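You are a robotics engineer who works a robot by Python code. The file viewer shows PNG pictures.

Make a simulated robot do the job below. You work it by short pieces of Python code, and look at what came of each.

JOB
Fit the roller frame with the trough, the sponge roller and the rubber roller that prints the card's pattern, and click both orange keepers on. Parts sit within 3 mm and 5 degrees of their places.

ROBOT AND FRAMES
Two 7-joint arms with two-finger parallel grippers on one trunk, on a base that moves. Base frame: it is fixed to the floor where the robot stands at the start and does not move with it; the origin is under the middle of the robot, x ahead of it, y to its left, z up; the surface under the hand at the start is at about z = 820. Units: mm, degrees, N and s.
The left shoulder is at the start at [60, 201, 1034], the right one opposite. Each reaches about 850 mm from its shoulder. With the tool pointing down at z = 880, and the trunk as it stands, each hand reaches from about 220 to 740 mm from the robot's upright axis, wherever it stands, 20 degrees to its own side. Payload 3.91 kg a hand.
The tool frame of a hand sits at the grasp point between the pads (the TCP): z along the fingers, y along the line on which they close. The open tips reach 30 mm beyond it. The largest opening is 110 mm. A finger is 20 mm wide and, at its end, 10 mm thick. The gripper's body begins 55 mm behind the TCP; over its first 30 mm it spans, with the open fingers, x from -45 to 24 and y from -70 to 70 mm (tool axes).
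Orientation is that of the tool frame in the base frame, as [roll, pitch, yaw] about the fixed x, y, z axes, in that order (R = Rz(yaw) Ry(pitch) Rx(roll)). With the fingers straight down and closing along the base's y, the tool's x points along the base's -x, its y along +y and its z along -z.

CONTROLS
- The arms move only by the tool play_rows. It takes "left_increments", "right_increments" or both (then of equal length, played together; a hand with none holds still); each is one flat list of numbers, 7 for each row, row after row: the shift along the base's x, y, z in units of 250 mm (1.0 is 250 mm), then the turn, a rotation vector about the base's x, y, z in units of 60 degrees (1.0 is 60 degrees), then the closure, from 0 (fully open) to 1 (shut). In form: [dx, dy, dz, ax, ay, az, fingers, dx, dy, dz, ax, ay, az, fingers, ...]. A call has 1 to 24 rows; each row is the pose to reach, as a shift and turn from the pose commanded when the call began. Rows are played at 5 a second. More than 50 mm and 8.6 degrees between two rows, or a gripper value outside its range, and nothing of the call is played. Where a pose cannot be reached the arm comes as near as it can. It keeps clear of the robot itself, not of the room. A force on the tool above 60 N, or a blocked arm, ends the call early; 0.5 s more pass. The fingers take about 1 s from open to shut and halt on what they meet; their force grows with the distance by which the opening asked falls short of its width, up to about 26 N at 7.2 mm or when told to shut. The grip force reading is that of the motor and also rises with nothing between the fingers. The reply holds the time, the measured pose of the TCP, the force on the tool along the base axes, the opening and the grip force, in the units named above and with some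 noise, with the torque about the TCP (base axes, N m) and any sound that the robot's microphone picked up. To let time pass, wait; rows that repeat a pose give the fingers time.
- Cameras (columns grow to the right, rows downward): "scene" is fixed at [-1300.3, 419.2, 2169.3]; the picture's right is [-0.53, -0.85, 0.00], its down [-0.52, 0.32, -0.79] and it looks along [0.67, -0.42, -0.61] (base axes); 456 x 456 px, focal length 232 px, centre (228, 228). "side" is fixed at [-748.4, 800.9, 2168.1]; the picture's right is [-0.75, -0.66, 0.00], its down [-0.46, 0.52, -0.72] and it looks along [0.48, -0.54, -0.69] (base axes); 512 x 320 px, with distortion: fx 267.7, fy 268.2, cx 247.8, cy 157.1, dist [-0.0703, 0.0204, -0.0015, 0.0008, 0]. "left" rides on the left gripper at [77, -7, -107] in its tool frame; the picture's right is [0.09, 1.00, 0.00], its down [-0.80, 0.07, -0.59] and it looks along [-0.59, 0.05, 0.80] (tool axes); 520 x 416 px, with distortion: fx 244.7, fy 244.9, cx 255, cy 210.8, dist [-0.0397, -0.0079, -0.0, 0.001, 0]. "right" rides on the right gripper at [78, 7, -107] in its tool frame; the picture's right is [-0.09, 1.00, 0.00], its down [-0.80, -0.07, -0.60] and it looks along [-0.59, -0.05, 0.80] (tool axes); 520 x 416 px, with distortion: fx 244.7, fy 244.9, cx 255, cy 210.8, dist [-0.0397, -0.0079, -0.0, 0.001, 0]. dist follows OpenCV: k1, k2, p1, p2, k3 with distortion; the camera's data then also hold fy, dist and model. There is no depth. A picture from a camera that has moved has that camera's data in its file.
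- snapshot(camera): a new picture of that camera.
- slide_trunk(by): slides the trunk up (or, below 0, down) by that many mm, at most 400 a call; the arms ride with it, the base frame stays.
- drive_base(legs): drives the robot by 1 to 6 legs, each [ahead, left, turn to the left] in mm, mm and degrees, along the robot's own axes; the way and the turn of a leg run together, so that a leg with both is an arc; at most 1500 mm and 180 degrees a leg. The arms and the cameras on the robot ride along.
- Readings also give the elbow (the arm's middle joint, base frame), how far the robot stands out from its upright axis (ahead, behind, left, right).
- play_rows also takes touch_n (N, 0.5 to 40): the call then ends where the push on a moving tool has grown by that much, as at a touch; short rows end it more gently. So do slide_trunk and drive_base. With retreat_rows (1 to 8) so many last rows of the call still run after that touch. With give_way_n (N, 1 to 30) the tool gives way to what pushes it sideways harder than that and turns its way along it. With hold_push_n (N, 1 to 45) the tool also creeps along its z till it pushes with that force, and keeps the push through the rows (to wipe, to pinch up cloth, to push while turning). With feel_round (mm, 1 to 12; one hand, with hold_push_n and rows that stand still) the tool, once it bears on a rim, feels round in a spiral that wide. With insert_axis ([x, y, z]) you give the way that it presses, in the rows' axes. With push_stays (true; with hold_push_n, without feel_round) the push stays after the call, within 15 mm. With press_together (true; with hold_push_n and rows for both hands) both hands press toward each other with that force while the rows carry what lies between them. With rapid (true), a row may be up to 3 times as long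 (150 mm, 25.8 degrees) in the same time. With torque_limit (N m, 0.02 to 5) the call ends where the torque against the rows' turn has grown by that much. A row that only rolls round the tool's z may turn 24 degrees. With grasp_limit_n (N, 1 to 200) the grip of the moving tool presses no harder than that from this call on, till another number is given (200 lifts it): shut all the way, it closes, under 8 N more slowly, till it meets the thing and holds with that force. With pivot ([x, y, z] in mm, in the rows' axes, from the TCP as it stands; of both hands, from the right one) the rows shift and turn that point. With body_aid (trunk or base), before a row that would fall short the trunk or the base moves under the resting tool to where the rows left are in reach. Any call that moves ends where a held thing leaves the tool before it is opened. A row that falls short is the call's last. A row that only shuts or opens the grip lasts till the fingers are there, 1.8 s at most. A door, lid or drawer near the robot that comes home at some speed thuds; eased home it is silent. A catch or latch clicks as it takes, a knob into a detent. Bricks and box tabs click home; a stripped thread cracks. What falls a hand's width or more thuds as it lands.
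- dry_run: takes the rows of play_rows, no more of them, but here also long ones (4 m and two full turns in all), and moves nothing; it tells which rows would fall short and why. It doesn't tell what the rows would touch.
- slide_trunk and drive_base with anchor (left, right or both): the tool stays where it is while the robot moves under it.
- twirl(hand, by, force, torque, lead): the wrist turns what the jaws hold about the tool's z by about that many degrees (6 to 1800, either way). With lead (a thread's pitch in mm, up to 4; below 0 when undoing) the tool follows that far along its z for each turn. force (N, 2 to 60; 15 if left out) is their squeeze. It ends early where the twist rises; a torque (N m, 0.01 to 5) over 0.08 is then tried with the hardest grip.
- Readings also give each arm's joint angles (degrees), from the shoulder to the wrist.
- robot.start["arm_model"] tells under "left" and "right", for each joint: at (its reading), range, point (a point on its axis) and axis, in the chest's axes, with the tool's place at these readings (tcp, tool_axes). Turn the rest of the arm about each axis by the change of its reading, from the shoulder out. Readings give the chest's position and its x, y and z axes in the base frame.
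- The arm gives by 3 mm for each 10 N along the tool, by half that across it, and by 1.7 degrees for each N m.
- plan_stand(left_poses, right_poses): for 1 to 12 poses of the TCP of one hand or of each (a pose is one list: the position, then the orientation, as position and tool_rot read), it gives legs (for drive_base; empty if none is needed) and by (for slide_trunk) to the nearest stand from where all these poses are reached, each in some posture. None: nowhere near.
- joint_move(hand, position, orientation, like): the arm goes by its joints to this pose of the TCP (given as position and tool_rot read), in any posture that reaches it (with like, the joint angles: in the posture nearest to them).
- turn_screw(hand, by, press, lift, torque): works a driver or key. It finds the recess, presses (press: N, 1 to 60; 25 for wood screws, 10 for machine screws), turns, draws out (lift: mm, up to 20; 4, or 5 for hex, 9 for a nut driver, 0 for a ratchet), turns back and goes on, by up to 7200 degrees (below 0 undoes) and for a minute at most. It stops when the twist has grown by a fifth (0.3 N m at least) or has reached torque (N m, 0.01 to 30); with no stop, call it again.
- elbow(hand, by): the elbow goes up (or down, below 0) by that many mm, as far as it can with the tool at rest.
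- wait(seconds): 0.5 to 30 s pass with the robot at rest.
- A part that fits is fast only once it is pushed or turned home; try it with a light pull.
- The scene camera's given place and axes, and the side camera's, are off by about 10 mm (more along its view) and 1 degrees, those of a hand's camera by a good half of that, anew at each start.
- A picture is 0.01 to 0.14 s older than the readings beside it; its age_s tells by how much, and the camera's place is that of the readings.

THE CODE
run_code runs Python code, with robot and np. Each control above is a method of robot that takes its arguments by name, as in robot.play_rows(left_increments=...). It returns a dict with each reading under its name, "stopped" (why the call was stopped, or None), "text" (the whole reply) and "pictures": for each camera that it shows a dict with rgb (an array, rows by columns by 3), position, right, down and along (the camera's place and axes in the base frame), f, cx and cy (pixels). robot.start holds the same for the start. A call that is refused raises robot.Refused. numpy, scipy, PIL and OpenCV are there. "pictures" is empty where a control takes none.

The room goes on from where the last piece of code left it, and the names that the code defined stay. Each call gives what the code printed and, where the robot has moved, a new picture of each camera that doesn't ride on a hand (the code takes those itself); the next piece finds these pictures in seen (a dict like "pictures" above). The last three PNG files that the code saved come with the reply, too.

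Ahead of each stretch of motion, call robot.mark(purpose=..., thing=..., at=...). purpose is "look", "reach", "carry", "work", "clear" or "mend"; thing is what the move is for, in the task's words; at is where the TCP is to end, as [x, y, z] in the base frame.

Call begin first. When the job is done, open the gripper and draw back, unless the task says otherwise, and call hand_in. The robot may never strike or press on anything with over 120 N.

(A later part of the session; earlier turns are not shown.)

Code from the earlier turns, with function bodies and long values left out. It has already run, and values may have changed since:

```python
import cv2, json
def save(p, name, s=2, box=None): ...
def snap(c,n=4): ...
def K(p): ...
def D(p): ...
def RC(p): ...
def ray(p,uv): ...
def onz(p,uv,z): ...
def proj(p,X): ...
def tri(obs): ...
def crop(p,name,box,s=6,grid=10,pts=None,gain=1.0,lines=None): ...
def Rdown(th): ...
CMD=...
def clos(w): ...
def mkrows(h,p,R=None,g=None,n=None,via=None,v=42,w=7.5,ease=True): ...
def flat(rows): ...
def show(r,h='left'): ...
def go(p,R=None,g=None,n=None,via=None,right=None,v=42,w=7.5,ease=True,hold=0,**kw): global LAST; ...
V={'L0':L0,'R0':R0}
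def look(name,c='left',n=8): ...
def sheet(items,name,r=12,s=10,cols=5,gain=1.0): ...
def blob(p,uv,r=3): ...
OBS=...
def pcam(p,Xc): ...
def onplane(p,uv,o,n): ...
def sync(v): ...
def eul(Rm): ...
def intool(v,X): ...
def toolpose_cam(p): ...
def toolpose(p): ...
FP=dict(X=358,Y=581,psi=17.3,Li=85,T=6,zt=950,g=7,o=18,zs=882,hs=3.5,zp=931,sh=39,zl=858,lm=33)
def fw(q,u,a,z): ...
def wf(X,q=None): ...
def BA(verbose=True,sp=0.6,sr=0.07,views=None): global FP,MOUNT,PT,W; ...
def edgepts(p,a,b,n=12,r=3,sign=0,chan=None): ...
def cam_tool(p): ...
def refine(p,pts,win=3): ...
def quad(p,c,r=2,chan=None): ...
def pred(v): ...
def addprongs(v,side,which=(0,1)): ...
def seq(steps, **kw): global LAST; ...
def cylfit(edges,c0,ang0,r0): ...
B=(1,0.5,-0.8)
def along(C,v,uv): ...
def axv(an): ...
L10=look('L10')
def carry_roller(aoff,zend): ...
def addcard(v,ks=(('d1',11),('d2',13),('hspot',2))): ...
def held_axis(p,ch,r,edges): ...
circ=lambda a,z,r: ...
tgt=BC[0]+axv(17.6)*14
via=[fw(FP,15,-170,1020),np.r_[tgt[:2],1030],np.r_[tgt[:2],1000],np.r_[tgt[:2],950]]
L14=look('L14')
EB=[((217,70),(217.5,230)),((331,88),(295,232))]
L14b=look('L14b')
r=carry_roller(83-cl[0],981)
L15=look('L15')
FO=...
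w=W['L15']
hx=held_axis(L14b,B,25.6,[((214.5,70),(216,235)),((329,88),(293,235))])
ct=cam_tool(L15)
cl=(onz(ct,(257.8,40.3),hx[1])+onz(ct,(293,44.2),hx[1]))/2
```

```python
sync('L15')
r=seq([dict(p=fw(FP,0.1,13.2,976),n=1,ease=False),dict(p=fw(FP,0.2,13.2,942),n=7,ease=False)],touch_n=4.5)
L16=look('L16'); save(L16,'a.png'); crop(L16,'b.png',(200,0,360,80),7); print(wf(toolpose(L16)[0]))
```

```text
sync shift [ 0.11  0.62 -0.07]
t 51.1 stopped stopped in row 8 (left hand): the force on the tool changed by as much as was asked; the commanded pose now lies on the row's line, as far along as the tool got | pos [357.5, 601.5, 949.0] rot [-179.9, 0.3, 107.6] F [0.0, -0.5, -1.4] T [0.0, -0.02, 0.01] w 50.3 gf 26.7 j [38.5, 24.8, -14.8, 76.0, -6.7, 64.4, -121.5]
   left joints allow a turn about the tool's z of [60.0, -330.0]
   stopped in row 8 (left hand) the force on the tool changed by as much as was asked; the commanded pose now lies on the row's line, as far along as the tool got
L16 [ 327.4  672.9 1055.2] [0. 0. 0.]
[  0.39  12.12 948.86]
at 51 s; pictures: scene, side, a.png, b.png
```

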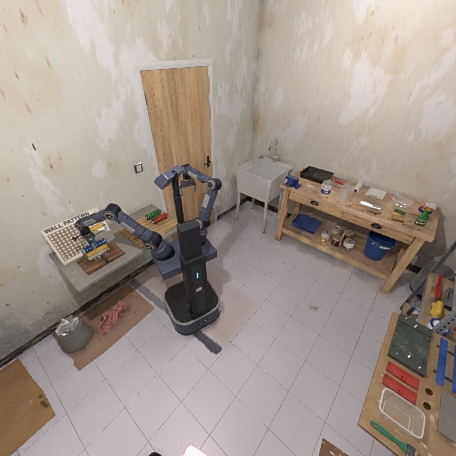

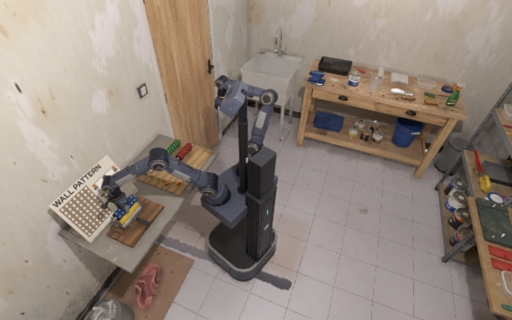

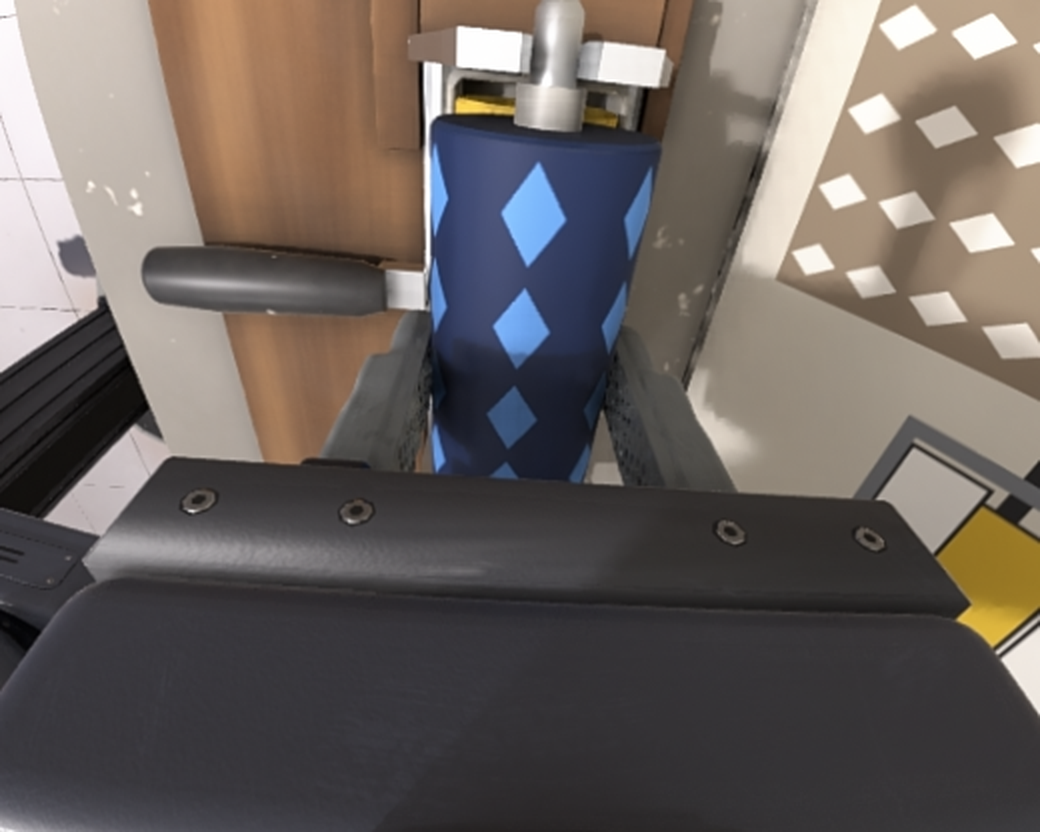

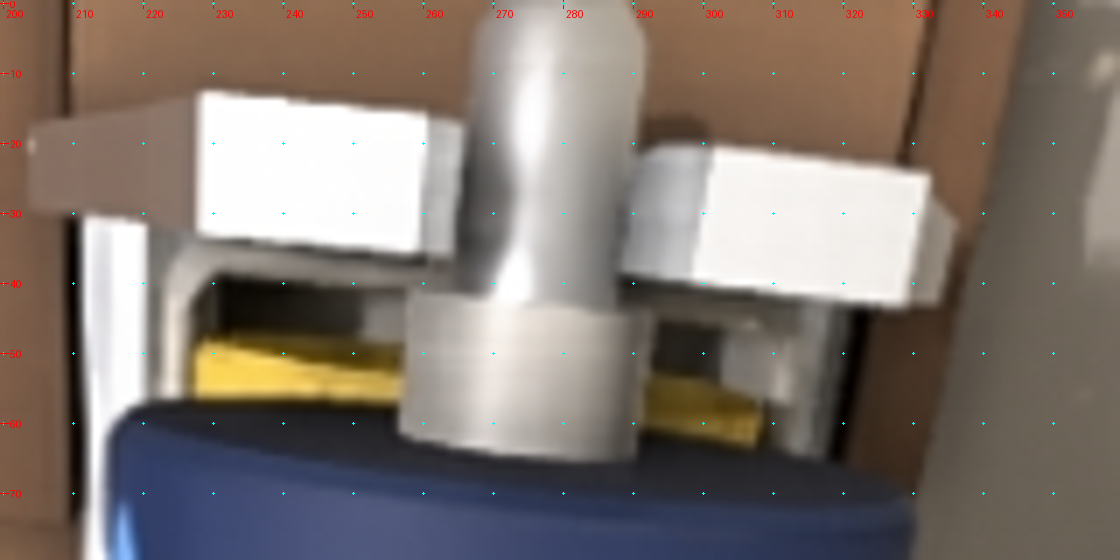

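```python
FO+=[('L16',e,q) for e,q in zip(['-o,Li,zt','-g,Li,zt','-g,Li+T,zt','-o,Li+T,zt','g,Li,zt','o,Li,zt','o,Li+T,zt','g,Li+T,zt'],[(227.5,32.8),(259.4,36),(260.9,15.6),(227.7,12.3),(298,39.8),(329.5,43.4),(332.8,24),(301.4,20.2)])]
BA(False,views=['L16']); sync('L16'); CMD['left']['R']=Rdown(-72.35)
robot.mark(purpose='clear',thing='rubber roller with the diamond pattern',at=[float(x) for x in fw(FP,0,10,1015)])
p=CMD['left']['p']+[0,0,-1.3]
r=seq([dict(p=p,n=1,ease=False),dict(p=p,g=clos(68),n=1,ease=False),dict(p=fw(FP,0,10,1015),via=[fw(FP,0,13,990)],n=4)])
L17=look('L17'); save(L17,'a.png')
FO+=[f for f in addprongs('L17',1) if '+T' in f[1]]; addcard('L17',(('d2',11),('hspot',2))); BA(False,views=['L17'])
crop(L17,'b.png',(195,0,335,245),4,lines=[proj(W['L17'],circ(a,930.5,25.6)) for a in(-74.5,74.5)])
```

```text
cost 113.7 mountL [-5.09 -1.89 -0.88  0.    0.1  -0.21] sd [0.53 0.27 1.11 0.07 0.07 0.06] fing [-0.37  0.48 -0.16] ferr 0.5
frame X=360.93(0.32) Y=589.54(0.47) psi=17.57(0.08) Li=84.02(0.18) T=6.21(0.04) zt=945.64(1.16) g=7.46(0.04) o=19.23(0.07) zs=875.90(1.21) hs=3.42(0.06) zp=926.28(1.23) sh=39.00(0.50) zl=850.40(1.34) lm=34.84(0.27)
frame outl [('L4', 'sh,-Li,zs', [0.7, 1.6]), ('L0', '-sh,Li,zs', [0.1, 1.6]), ('L0', '-hs,-Li-T,zs', [-0.0, -0.8])] lips [-0.03  0.21 -0.07  0.13  0.47  0.5  -0.07 -0.69]
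L16 [-0.41  0.22 -0.08 -0.   -0.   -0.01] tool [357.18 601.46 948.78] [ -0.09  -0.35 -72.31] frame [  0.02  12.5  948.78] []
sync shift [-0.32 -0.04 -0.22]
t 53.1 stopped None | pos [357.2, 598.7, 1016.3] rot [-179.9, 0.4, 107.7] F [-0.2, 0.2, -0.2] T [0.0, 0.01, 0.0] w 68.3 gf 0.0 j [36.3, 20.4, -14.4, 70.7, -8.0, 74.4, -120.4]
   left joints allow a turn about the tool's z of [50.0, -330.0]
L17 [ 326.5  669.9 1121.1] [0. 0. 0.]
cost 120.6 mountL [-5.07 -1.92 -0.93  0.    0.09 -0.2 ] sd [0.53 0.27 1.11 0.07 0.07 0.06] fing [-0.37  0.5  -0.16] ferr 0.49
frame X=360.86(0.32) Y=589.53(0.46) psi=17.57(0.08) Li=84.02(0.18) T=6.21(0.04) zt=945.72(1.16) g=7.46(0.04) o=19.23(0.07) zs=875.99(1.21) hs=3.42(0.06) zp=926.37(1.23) sh=38.99(0.50) zl=850.48(1.34) lm=34.84(0.27)
frame outl [('L4', 'sh,-Li,zs', [0.7, 1.6]), ('L0', '-sh,Li,zs', [0.1, 1.6]), ('L0', '-hs,-Li-T,zs', [-0.0, -0.8]), ('L17', '-g,Li+T,zt', [-1.4, 0.0])] lips [-0.04  0.21 -0.07  0.13  0.46  0.51 -0.06 -0.69]
L17 [ 0.47  0.27 -0.13  0.03 -0.04  0.04] tool [ 357.34  598.6  1015.29] [ -0.05  -0.35 -72.28] frame [  -0.61    9.71 1015.29] []
at 53 s; pictures: scene, side, a.png, b.png
```

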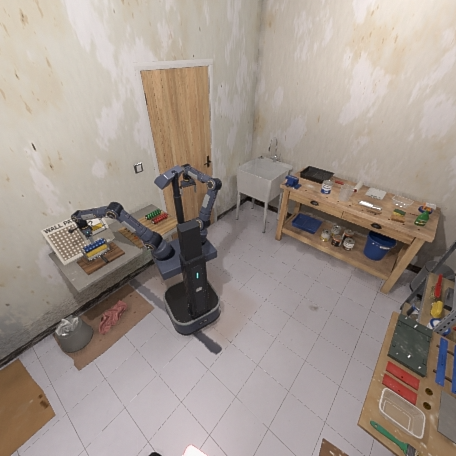

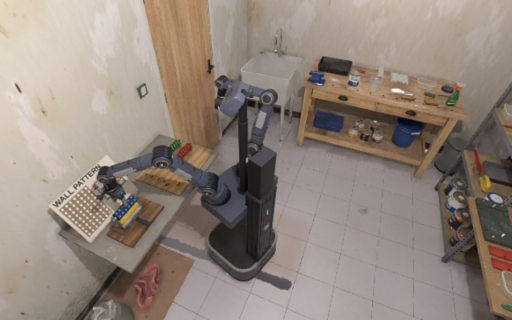

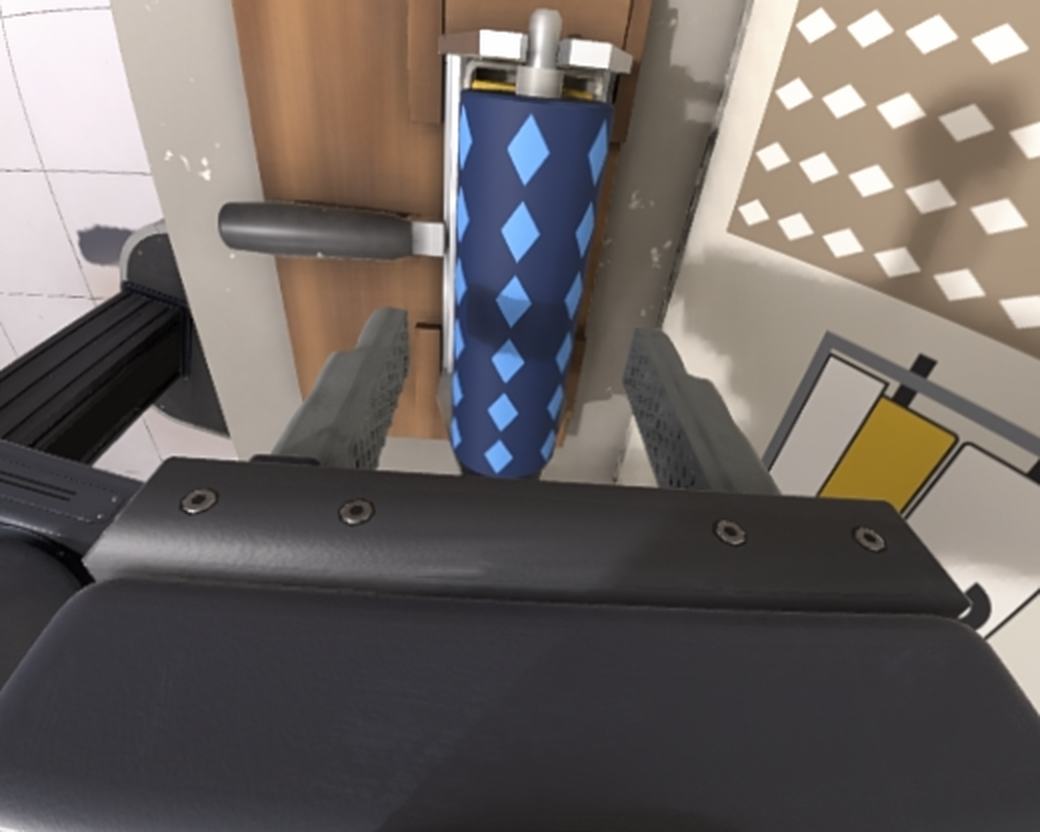

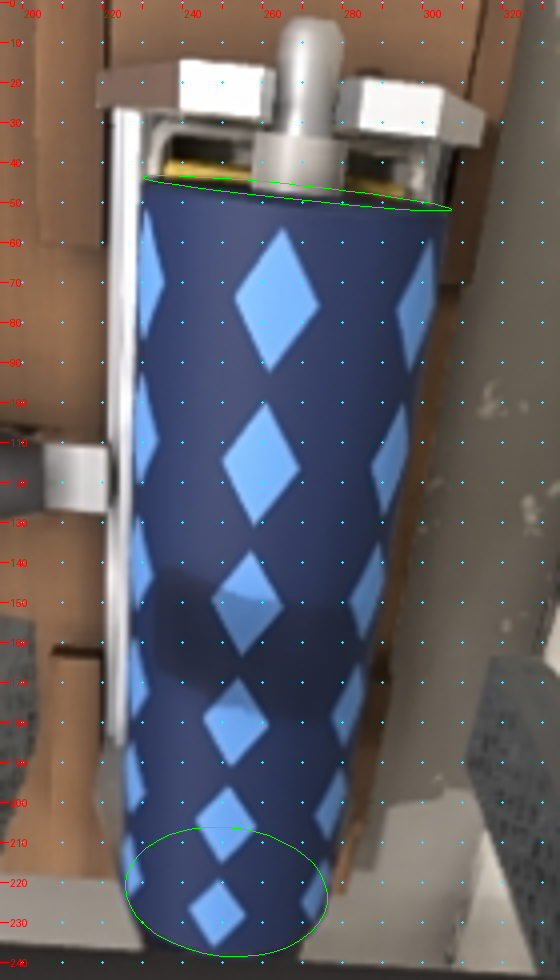

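```python
def kpose(k):
    a,b,c,d=[PT[k+x] for x in 'abcd']; m=(a+b+c+d)/4; t=(a+b-c-d)/2; return m,np.degrees(np.arctan2(-t[0],t[1])),np.linalg.norm(t),np.linalg.norm(b+c-a-d)/2
print(kpose('k1'),kpose('k2'))
m,an,_,_=kpose('k2'); sync('L17')
robot.mark(purpose='reach',thing='orange keeper',at=[float(m[0]),float(m[1]),865])
r=go([m[0],m[1],895],Rdown(an),g=clos(54),via=[fw(FP,-15,-170,1025),[m[0],m[1],990]])
L18=look('L18'); save(L18,'a.png'); crop(L18,'b.png',(210,115,320,185),10,gain=1.2); crop(L10,'c.png',(25,75,85,110),20,gain=1.5,grid=5)
```

```text
(array([349.16, 228.41, 841.14]), np.float64(17.03958943451104), np.float64(34.13586728706441), np.float64(13.075838012912582)) (array([404.25, 279.47, 841.16]), np.float64(-10.954387547414793), np.float64(34.19788444581485), np.float64(12.989096699262843))
sync shift [-0.57 -0.47  0.29]
t 56.2 stopped None | pos [402.6, 279.4, 895.7] rot [180.0, 0.2, 169.0] F [-0.1, -0.4, 0.1] T [0.02, 0.0, 0.0] w 54.2 gf 0.1 j [-1.4, 22.3, -11.8, 113.6, -22.8, 43.0, -3.8]
   left joints allow a turn about the tool's z of [190.0, -250.0]
L18 [ 325.4  286.3 1000. ] [0. 0. 0.]
at 56 s; pictures: scene, side, a.png, b.png, c.png
```

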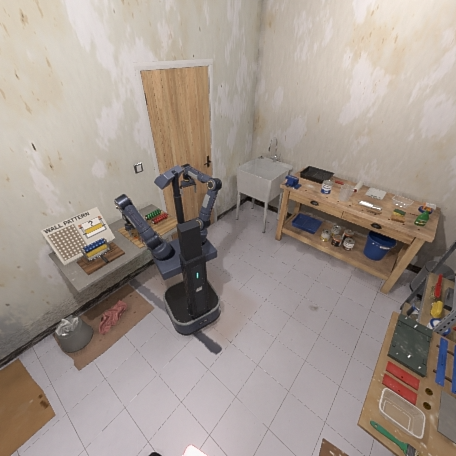

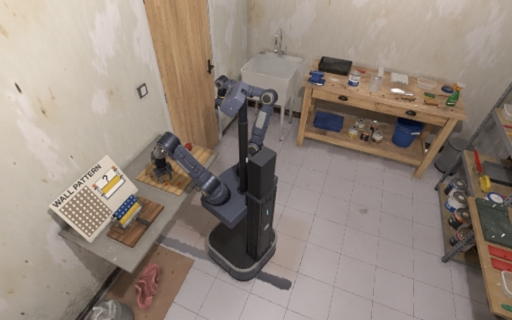

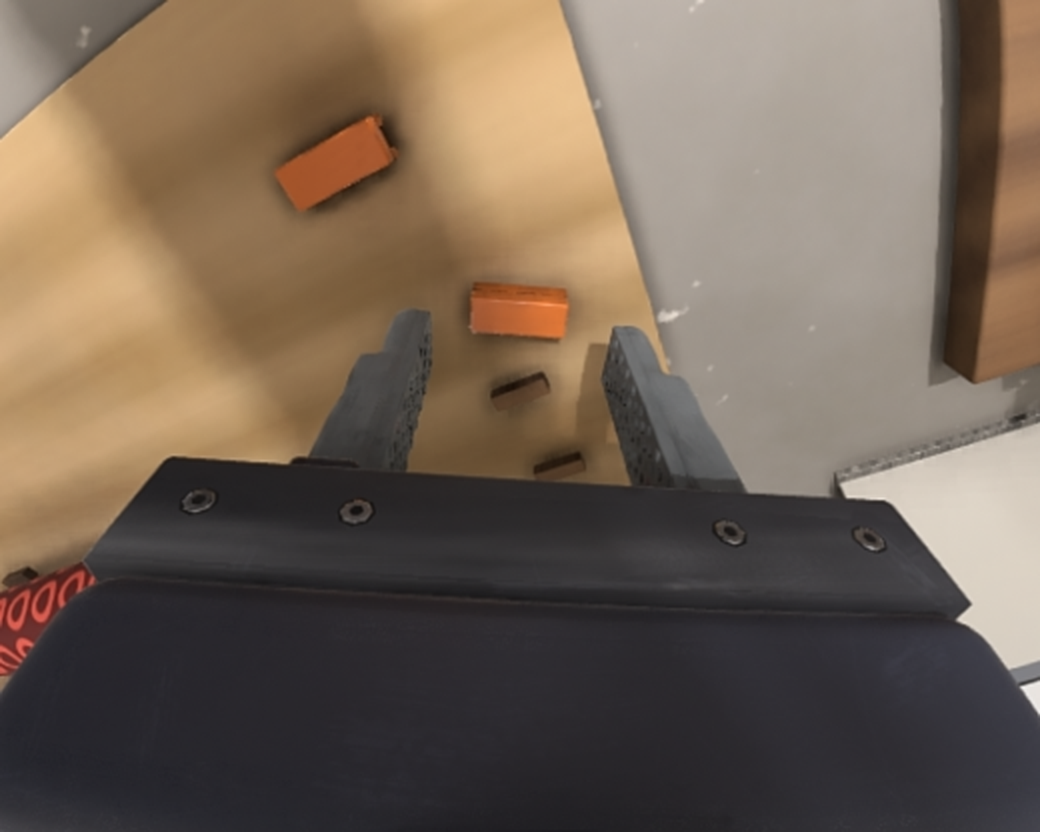

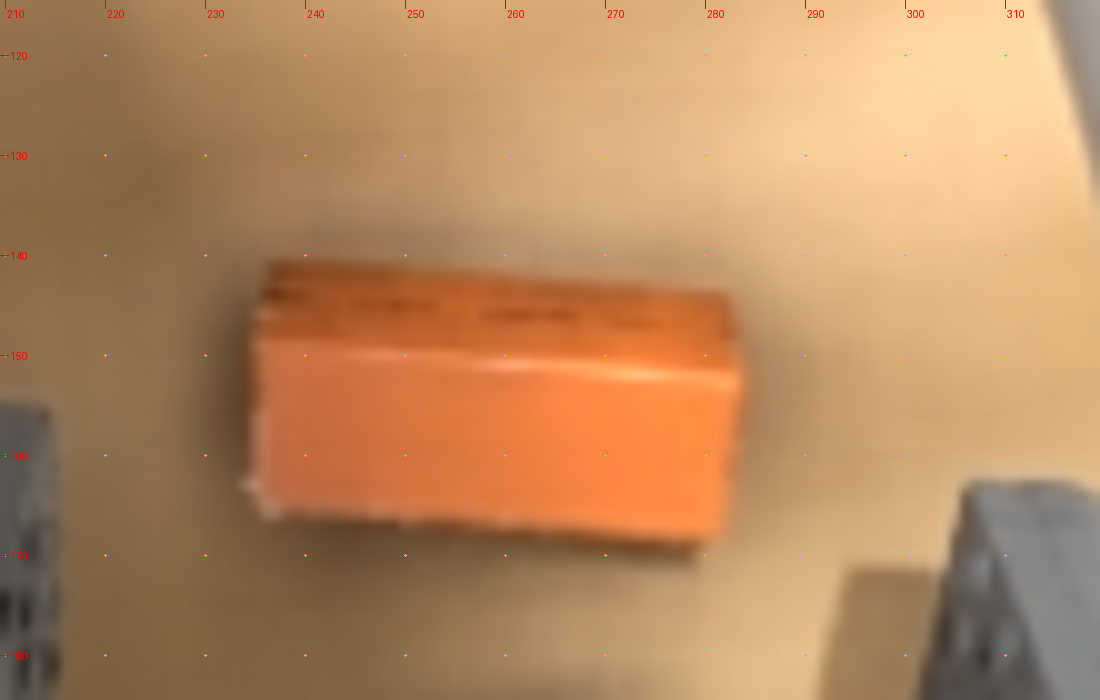

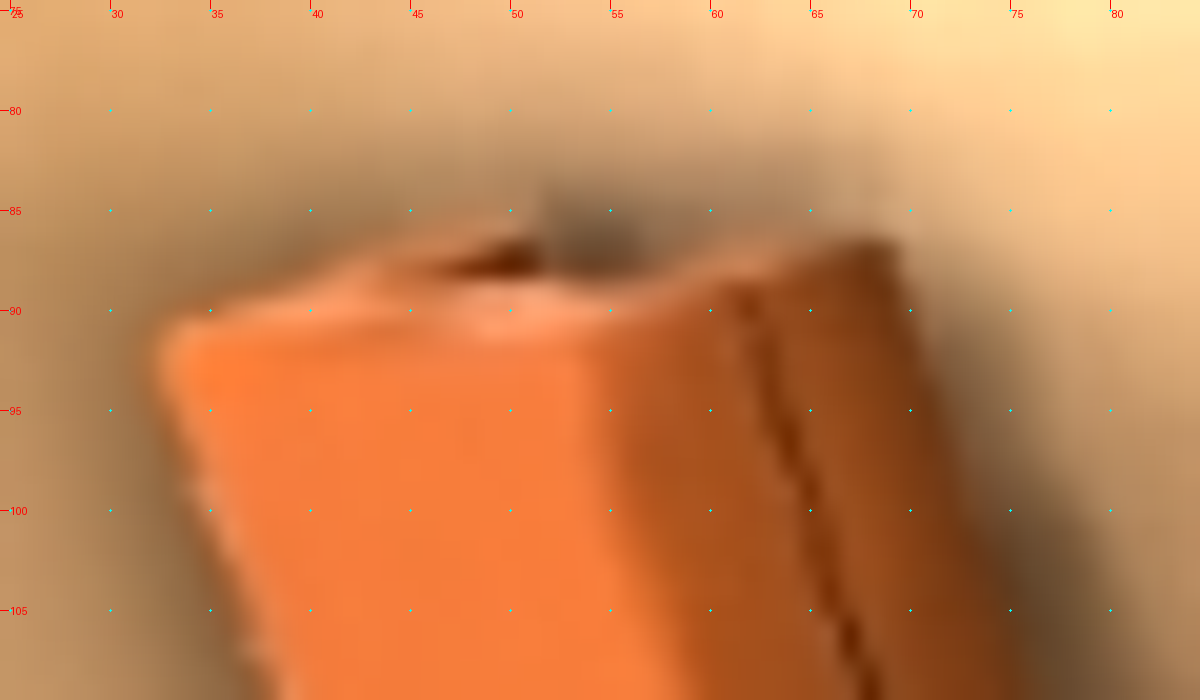

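```python
for k,uv in zip('abcd',[(283.8,152),(281.3,168.6),(234.8,165.9),(235,148.3)]): OBS['k2'+k]['L18']=uv
crop(L18,'a.png',(130,50,210,112),14,gain=1.5,grid=5)
crop(L10,'b.png',(152,18,198,52),24,gain=1.0,grid=5)
OBS['s3']['L18']=blob(L18,(348,141.7),2); OBS['jigFR']['L18']=(486.5,191)
BA(False,views=['L18'])
m,an,Lk,Wk=kpose('k1'); print(kpose('k1'),kpose('k2'))
ax=axv(an); la=np.array([ax[1],-ax[0],0])
for lab,uv in [('top edge',(57,105)),('line',(66.4,105)),('bottom',(74.8,105))]: print(lab,onplane(W['L10'],uv,m+la*Wk/2,la)-m)
for lab,uv in [('leg bottom',(51.3,85.8)),('slab under',(50,88.3)),('notch corner',(43.5,88)),('other leg',(69.5,86.3)),('otherleg in',(67,86.3))]:
    X=onplane(W['L10'],uv,m+ax*Lk/2,ax)-m; print(lab,X@la,X[2],'| at mat',(onz(W['L10'],uv,825.5)-m)@la)
m,an,Lk,Wk=kpose('k2');ax=axv(an); la=np.array([ax[1],-ax[0],0])
for lab,uv in [('top edge',(262,150.6)),('line',(262,146)),('bottom',(262,142.2))]: print(lab,onplane(W['L18'],uv,m-la*Wk/2,la)-m)
print(intool('L18',m))
```

```text
cost 124.0 mountL [-5.35 -1.82 -0.47 -0.01  0.11 -0.21] sd [0.47 0.26 1.03 0.07 0.07 0.06] fing [-0.41  0.32 -0.17] ferr 0.53
frame X=360.97(0.30) Y=589.29(0.41) psi=17.55(0.08) Li=84.01(0.18) T=6.21(0.04) zt=945.28(1.07) g=7.46(0.04) o=19.22(0.07) zs=875.53(1.12) hs=3.42(0.06) zp=925.92(1.15) sh=38.97(0.50) zl=850.02(1.26) lm=34.83(0.27)
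frame outl [('L4', 'sh,-Li,zs', [0.7, 1.6]), ('L0', '-sh,Li,zs', [0.1, 1.6]), ('L0', '-hs,-Li-T,zs', [-0.1, -0.9]), ('L17', '-g,Li+T,zt', [-1.4, 0.0])] lips [-0.06  0.19 -0.03  0.12  0.45  0.49 -0.05 -0.7 ]
L18 [ 0.28  0.35 -0.32 -0.   -0.   -0.05] tool [403.05 279.33 894.24] [  0.04  -0.26 -11.04] frame [ -53.34 -308.21  894.24] []
(array([349.24, 228.18, 840.7 ]), np.float64(17.035657021512023), np.float64(34.13564963109897), np.float64(13.080844981038453)) (array([404.35, 279.24, 840.73]), np.float64(-10.811370967138021), np.float64(34.079715934073), np.float64(13.012507706719163))
top edge [ 3.37 11.33  0.82]
line [ 3.94  9.48 -6.96]
bottom [  4.49   7.68 -14.58]
leg bottom -3.960060552443255 -13.053731796775196 | at mat -5.610611188301373
slab under -0.26094143628444066 -6.5690339755711875 | at mat -6.9712436292745785
notch corner -4.306006802648916 -6.600264600218793 | at mat -11.223920398537159
other leg 6.825706879751555 -14.135871302256646 | at mat 6.08604772582245
otherleg in 5.48309410891109 -13.781267157113575 | at mat 4.482690795373975
top edge [-6.1   2.75  0.48]
line [-6.06  2.95 -7.86]
bottom [ -6.03   3.13 -15.28]
[-1.06  0.11 53.52]
at 56 s; pictures: a.png, b.png
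```

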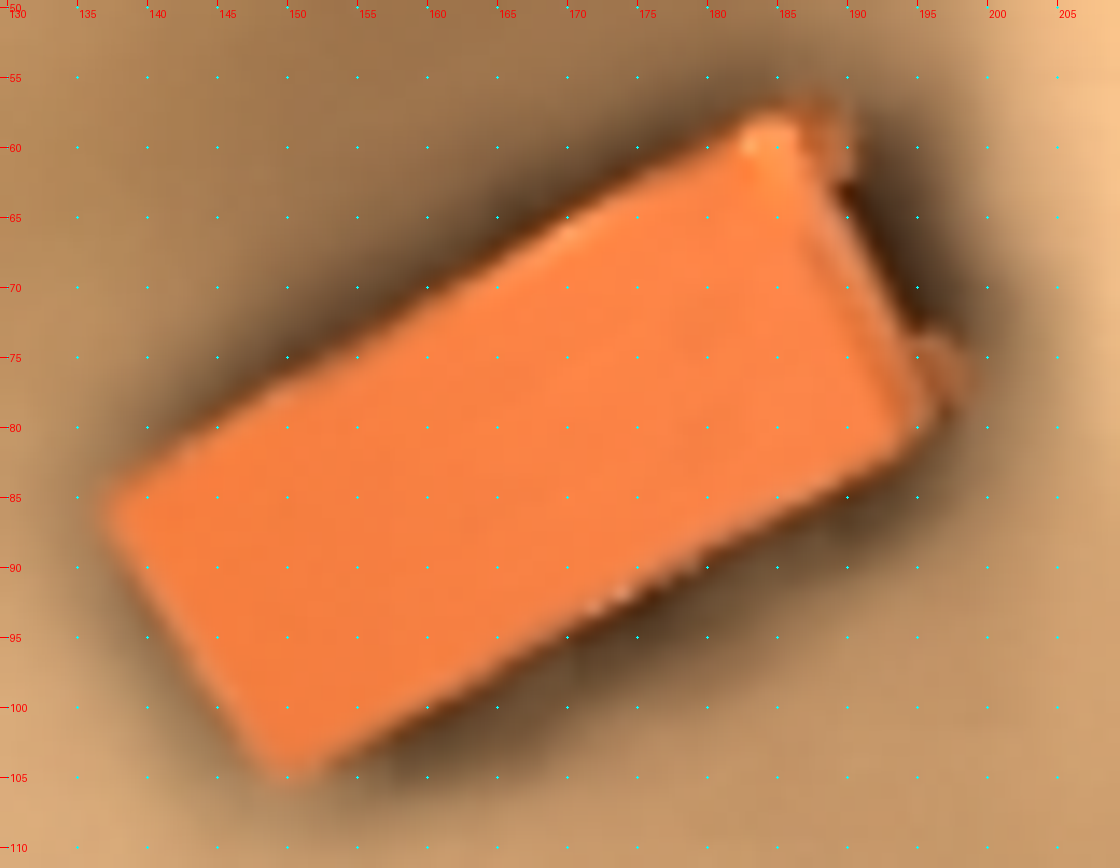

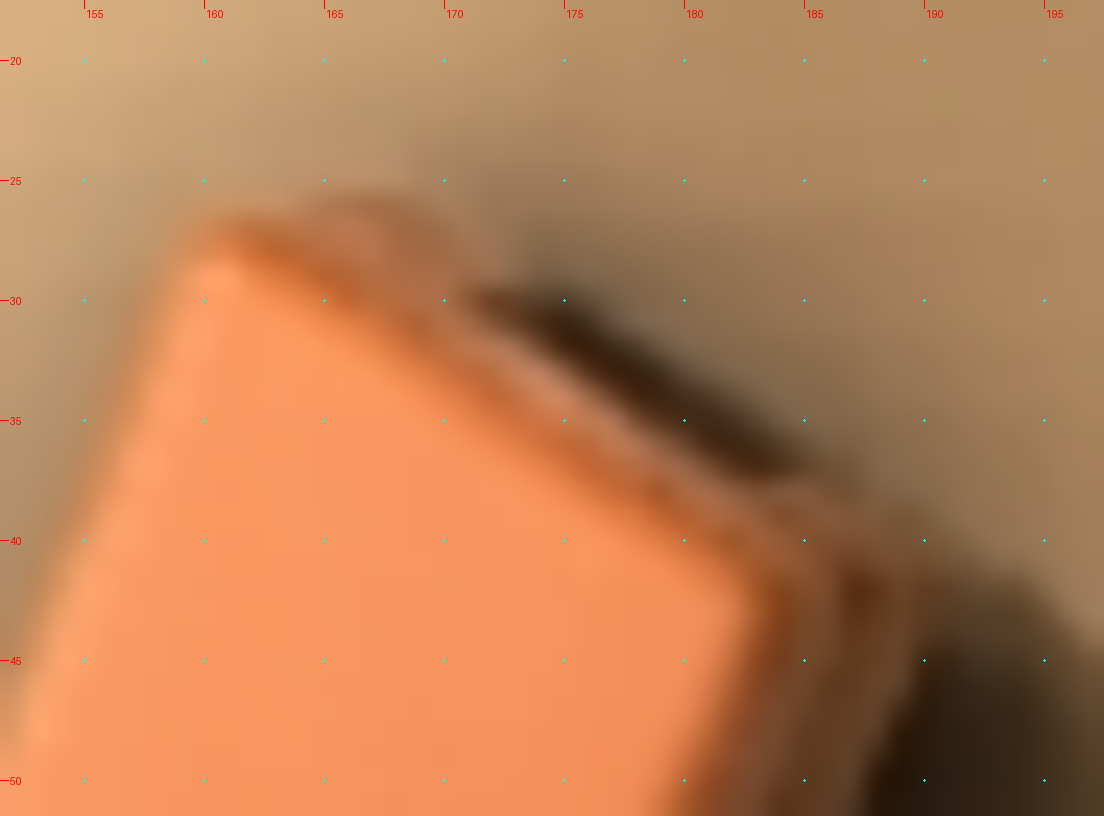

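```python
sync('L18')
tg=m-la*1.3; tg[2]=865.0
r=go(tg,Rdown(an),g=clos(44),n=3)
L19=look('L19'); crop(L19,'b.png',(210,140,310,200),11,gain=1.2); print(toolpose(L19)[0],tg)
```

```text
sync shift [-1.2  -0.14 -0.76]
t 57.5 stopped None | pos [405.5, 278.5, 866.7] rot [180.0, 0.1, 169.0] F [0.0, -0.3, 0.7] T [0.02, 0.02, -0.01] w 44.0 gf 0.1 j [-0.2, 26.6, -12.4, 114.4, -23.5, 37.8, -3.4]
   left joints allow a turn about the tool's z of [190.0, -250.0]
L19 [326.8 287.7 970.8] [0. 0. 0.]
[404.77 279.28 865.36] [403.07 279.48 865.  ]
at 58 s; pictures: scene, side, b.png
```

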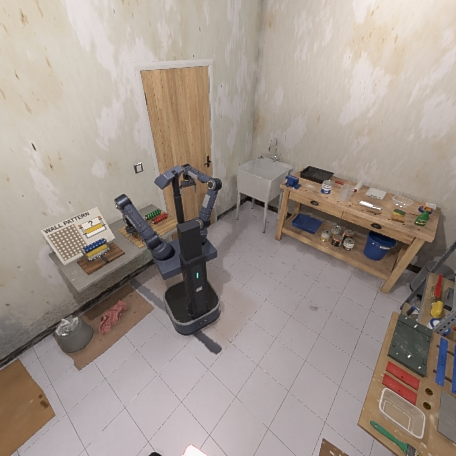

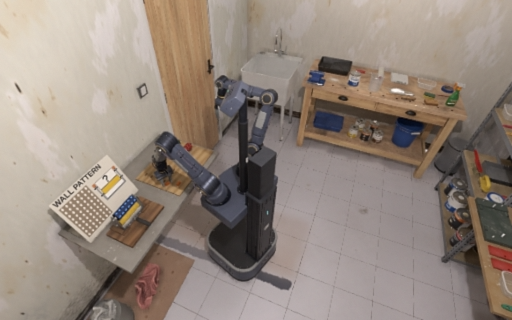

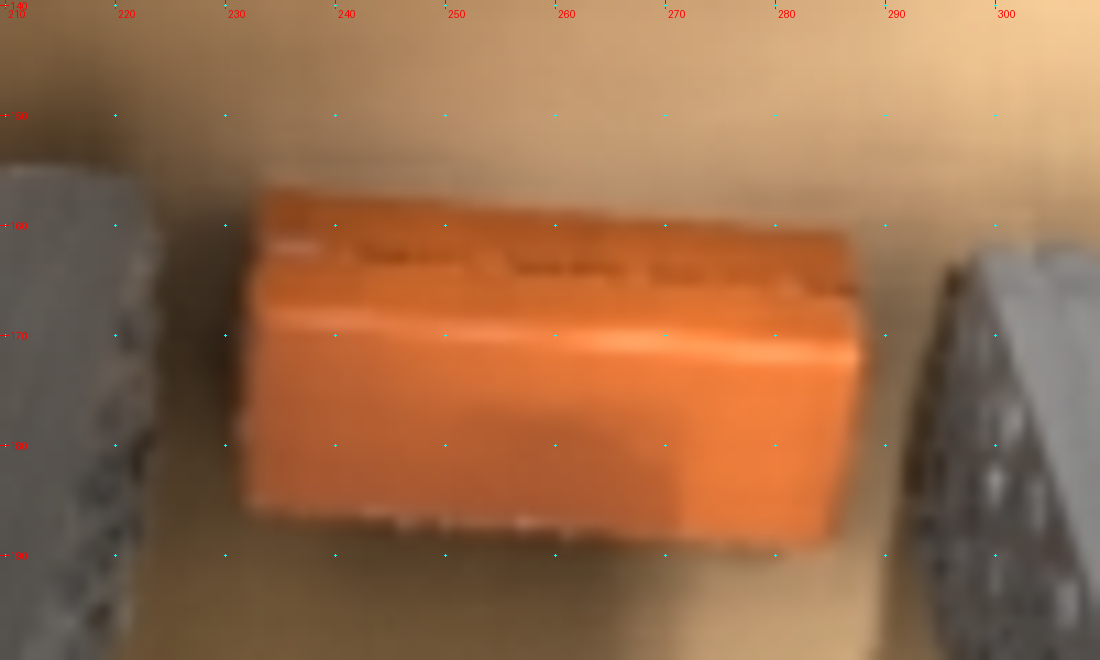

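```python
for k,uv in zip('abcd',[(288.2,171.8),(285.2,189.4),(231.5,185.8),(232,168)]): OBS['k2'+k]['L19']=uv
for k,uv in zip('abcd',[(186.3,57.3),(195.5,80.7),(149.7,106),(136.3,85.7)]): OBS['k1'+k]['L18']=uv
OR=(1,-1.2,0)
c=quad(L19,proj(pred('L19'),[PT['k1'+k] for k in 'abcd']),3,OR)
for k,uv in zip('cd',c[2:]): OBS['k1'+k]['L19']=tuple(uv)
OBS['s3']['L19']=blob(L19,proj(pred('L19'),PT['s3'])[0],3)
sheet([(k,L19,OBS[k]['L19']) for k in ['k1c','k1d','s3']],'a.png',cols=3)
BA(False,views=['L18','L19']); m,an,Lk,Wk=kpose('k2'); print(kpose('k2')); kin=intool('L19',m); print('keeper top centre in tool',kin)
assert 23<kin[2]<25.5
sync('L19')
r=go(CMD['left']['p'],g=1.0,n=1,ease=False)
L19b=look('L19b'); del V['L19b']; crop(L19b,'b.png',(210,140,310,200),11,gain=1.2)
```

```text
cost 150.5 mountL [-5.2  -1.83 -0.76 -0.01  0.11 -0.2 ] sd [0.44 0.26 1.   0.07 0.07 0.06] fing [-0.38  0.43 -0.16] ferr 0.52
frame X=360.93(0.29) Y=589.43(0.39) psi=17.56(0.08) Li=84.02(0.18) T=6.21(0.04) zt=945.57(1.04) g=7.46(0.04) o=19.22(0.07) zs=875.81(1.09) hs=3.42(0.06) zp=926.20(1.12) sh=38.98(0.50) zl=850.31(1.23) lm=34.83(0.27)
frame outl [('L4', 'sh,-Li,zs', [0.7, 1.6]), ('L0', '-sh,Li,zs', [0.1, 1.6]), ('L0', '-hs,-Li-T,zs', [-0.1, -0.9]), ('L17', '-g,Li+T,zt', [-1.4, 0.0])] lips [-0.07  0.18 -0.03  0.13  0.45  0.49 -0.05 -0.7 ]
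L18 [ 0.42  0.23  0.12 -0.01  0.01 -0.01] tool [403.18 279.22 894.68] [  0.03  -0.25 -11.  ] frame [ -53.31 -308.5   894.68] [('k1a', [-2.8, 1.0])]
L19 [-1.05  0.13 -0.23 -0.02  0.01  0.04] tool [403.72 279.41 865.12] [  0.04  -0.12 -10.95] frame [ -52.74 -308.48  865.12] []
(array([404.48, 279.31, 841.05]), np.float64(-10.797982700546173), np.float64(33.99625045880328), np.float64(12.88877643605323))
keeper top centre in tool [-0.72  0.02 24.07]
sync shift [ 0.65 -0.07  0.12]
t 58.5 stopped None | pos [405.0, 279.0, 866.7] rot [-180.0, 0.0, 169.0] F [0.1, -0.1, 0.0] T [-0.02, -0.02, 0.05] w 33.4 gf 25.9 j [-0.1, 26.6, -12.4, 114.3, -23.4, 38.0, -3.5]
   left_mean force [0.24, -0.01, -0.13]
   right_mean force [-0.05, 0.29, -0.05]
   left joints allow a turn about the tool's z of [190.0, -250.0]
L19b [326.  287.4 970.8] [0. 0. 0.]
at 59 s; pictures: scene, side, a.png, b.png
```

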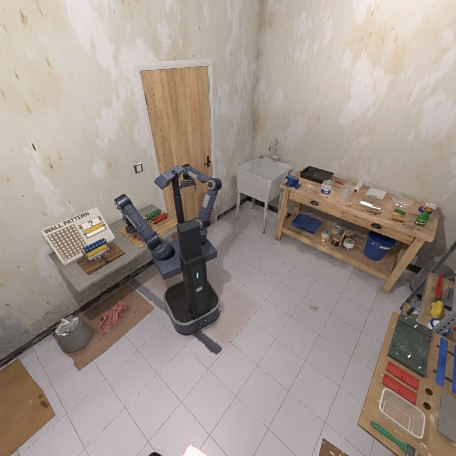

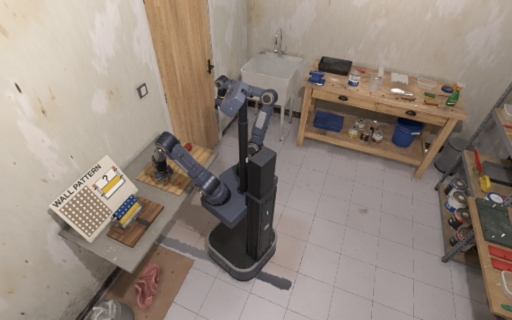

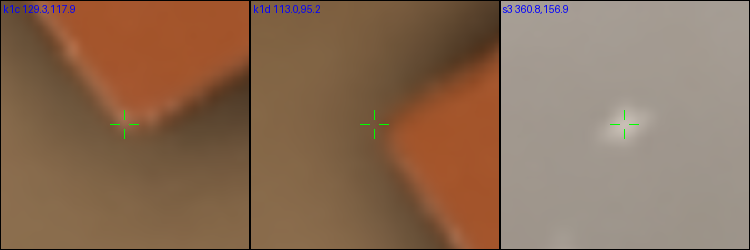

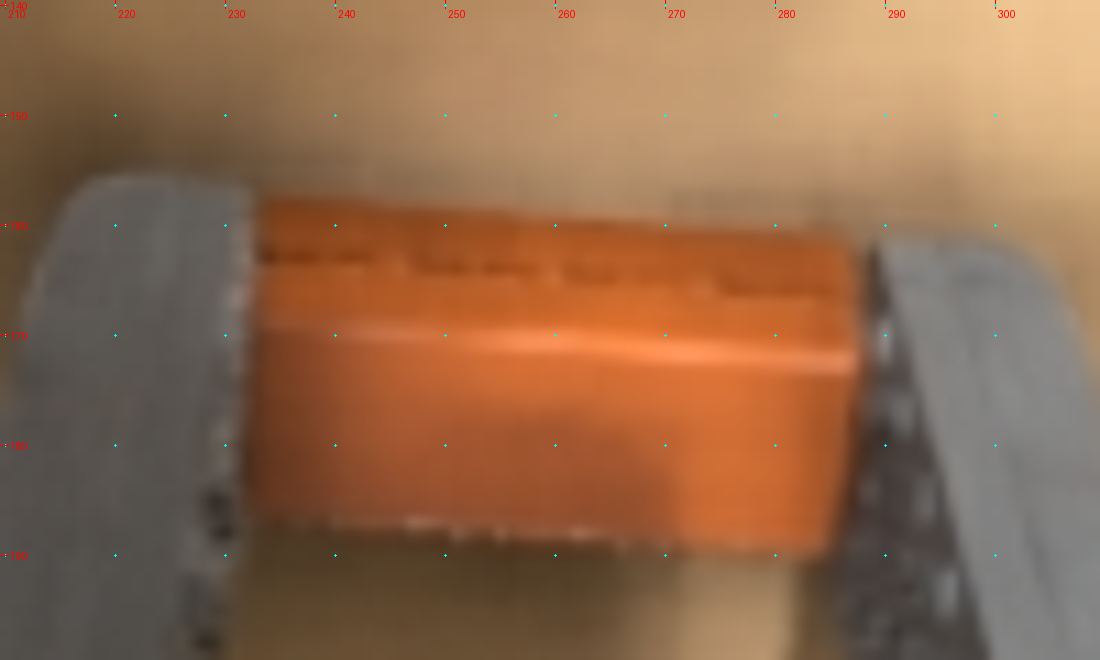

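```python
del OBS['k1a']['L18']
amid=FP['Li']+FP['T']/2
robot.mark(purpose='carry',thing='orange keeper',at=[float(x) for x in fw(FP,0,amid+1,978)])
p0=CMD['left']['p']; via=[p0+[0,0,130],np.r_[p0[:2],1040],fw(FP,-15,-60,1040),fw(FP,0,amid,1035)]
rows,_=mkrows('left',fw(FP,0,amid+1,1012),via=via); print(np.array([wf(p0+250*np.array(q[:3])) for q in rows]).round(0).tolist())
r=go(fw(FP,0,amid+1,1012),Rdown(-72.5),via=via)
L20=look('L20'); save(L20,'a.png'); crop(L20,'b.png',(210,115,310,200),11,gain=1.0)
```

```text
[[-53.0, -308.0, 878.0], [-53.0, -308.0, 897.0], [-52.0, -306.0, 921.0], [-51.0, -300.0, 950.0], [-49.0, -283.0, 978.0], [-45.0, -254.0, 1000.0], [-40.0, -218.0, 1014.0], [-34.0, -179.0, 1022.0], [-29.0, -140.0, 1028.0], [-23.0, -100.0, 1031.0], [-18.0, -62.0, 1032.0], [-14.0, -26.0, 1032.0], [-9.0, 7.0, 1031.0], [-6.0, 37.0, 1028.0], [-3.0, 61.0, 1025.0], [-1.0, 79.0, 1020.0], [0.0, 88.0, 1012.0]]
t 63.0 stopped None | pos [335.0, 674.7, 1011.2] rot [179.7, 0.2, 107.4] F [0.4, 0.6, -0.7] T [-0.03, 0.01, 0.01] w 33.4 gf 26.1 j [45.8, 28.4, -15.8, 55.3, -2.6, 79.9, -131.2]
   left joints allow a turn about the tool's z of [40.0, -330.0]
L20 [ 304.5  746.7 1117.4] [0. 0. 0.]
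at 63 s; pictures: scene, side, a.png, b.png
```

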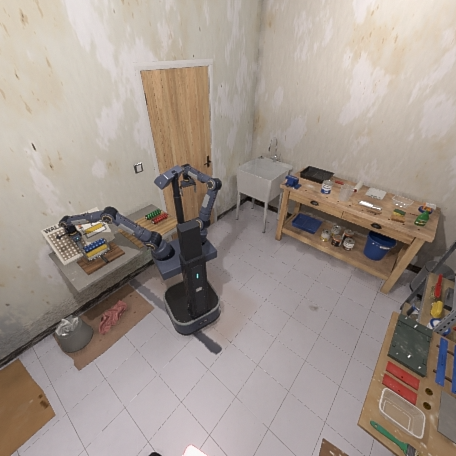

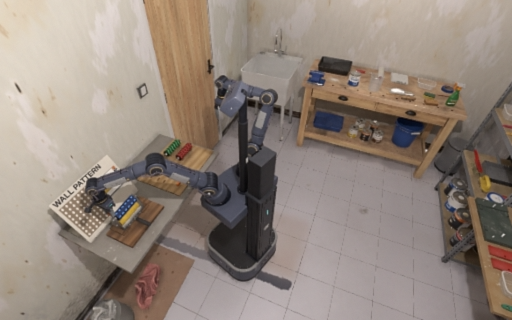

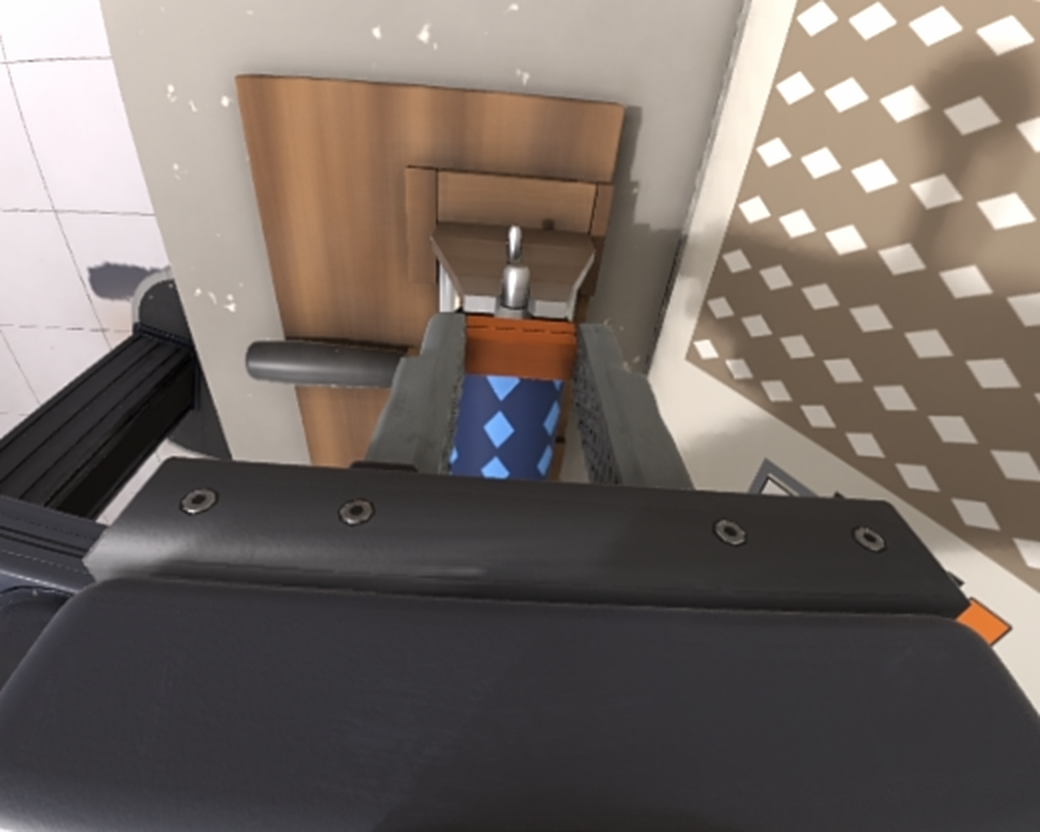

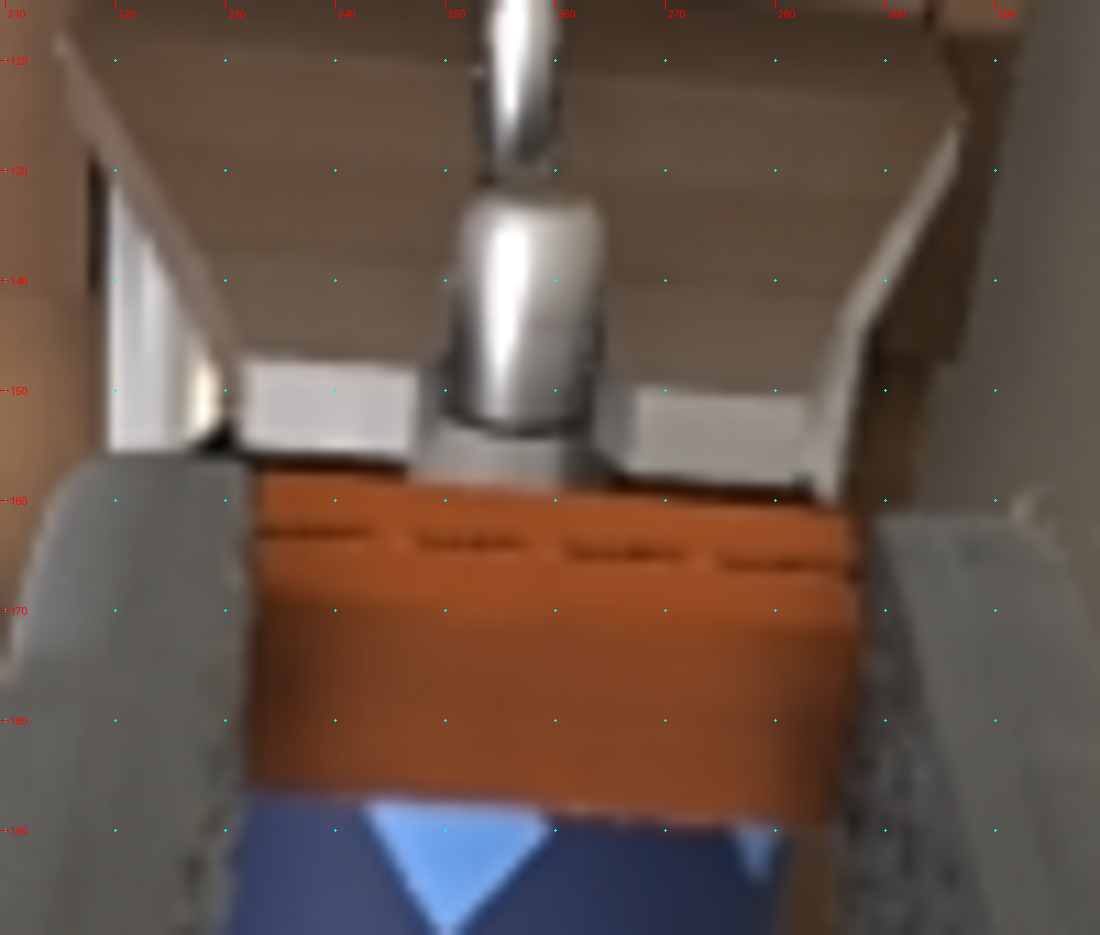

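```python
from scipy import ndimage as ni
def cardframe():
    o=PT['d2']; e1=axv(FP['psi']); e2=PT['d2']-PT['d1']; e2=e2-e1*(e2@e1); pitch=np.linalg.norm(e2); e2/=pitch; return o,e1,e2,np.cross(e1,e2),pitch
def diamonds(v):
    w=W[v] if v in W else pred(v); o,e1,e2,n,pitch=cardframe(); a=V[v]['rgb']; ratio=(a[...,2]+1)/(a[...,0]+1)
    lab,N=ni.label(ratio>0.83); out=[]
    for i,s in enumerate(ni.find_objects(lab)):
        mk=lab[s]==i+1
        if not 40<mk.sum()<1200 or s[0].start<2 or s[1].stop>518 or s[1].start<330: continue
        yy,xx=np.nonzero(mk); uv=np.c_[xx+s[1].start,yy+s[0].start].astype(float)
        nn=cv2.undistortPoints(uv[:,None],K(w),D(w))[:,0]; d=np.c_[nn,np.ones(len(nn))]@RC(w); t=((o-w['position'])@n)/(d@n); X=w['position']+d*t[:,None]
        wt=t**3; c=(X*wt[:,None]).sum(0)/wt.sum(); q=np.c_[(X-c)@e1,(X-c)@e2]; ext=q.max(0)-q.min(0)
        br=a[uv[:,1].astype(int),uv[:,0].astype(int)].mean(1)
        if 12<ext[0]<24 and 10<ext[1]<19 and np.percentile(br,90)-np.percentile(br,35)<22: out.append(((c-o)@e1,(c-o)@e2,proj(w,c)[0]))
    return out
for v in ['L17','L20']: print(v,[(round(a,1),round(b,1)) for a,b,_ in diamonds(v)])
```

```text
L17 [(np.float64(80.7), np.float64(-24.6)), (np.float64(80.9), np.float64(-0.4)), (np.float64(81.1), np.float64(24.1)), (np.float64(53.8), np.float64(-24.6)), (np.float64(53.9), np.float64(24.0)), (np.float64(26.7), np.float64(-0.4)), (np.float64(26.5), np.float64(24.1)), (np.float64(26.2), np.float64(74.3)), (np.float64(-0.1), np.float64(-24.6)), (np.float64(-0.4), np.float64(-0.4)), (np.float64(-1.1), np.float64(74.3))]
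L20 [(np.float64(162.4), np.float64(24.5)), (np.float64(135.3), np.float64(-24.1)), (np.float64(135.3), np.float64(0.1)), (np.float64(135.3), np.float64(24.2)), (np.float64(108.1), np.float64(0.0)), (np.float64(107.9), np.float64(24.5)), (np.float64(81.3), np.float64(-24.2)), (np.float64(81.0), np.float64(-0.1)), (np.float64(80.8), np.float64(24.4)), (np.float64(52.4), np.float64(74.6)), (np.float64(51.9), np.float64(99.8)), (np.float64(24.7), np.float64(74.4)), (np.float64(24.2), np.float64(99.6)), (np.float64(-3.6), np.float64(99.8)), (np.float64(-4.4), np.float64(125.6))]
at 63 s; pictures: none, as the robot has not moved
```

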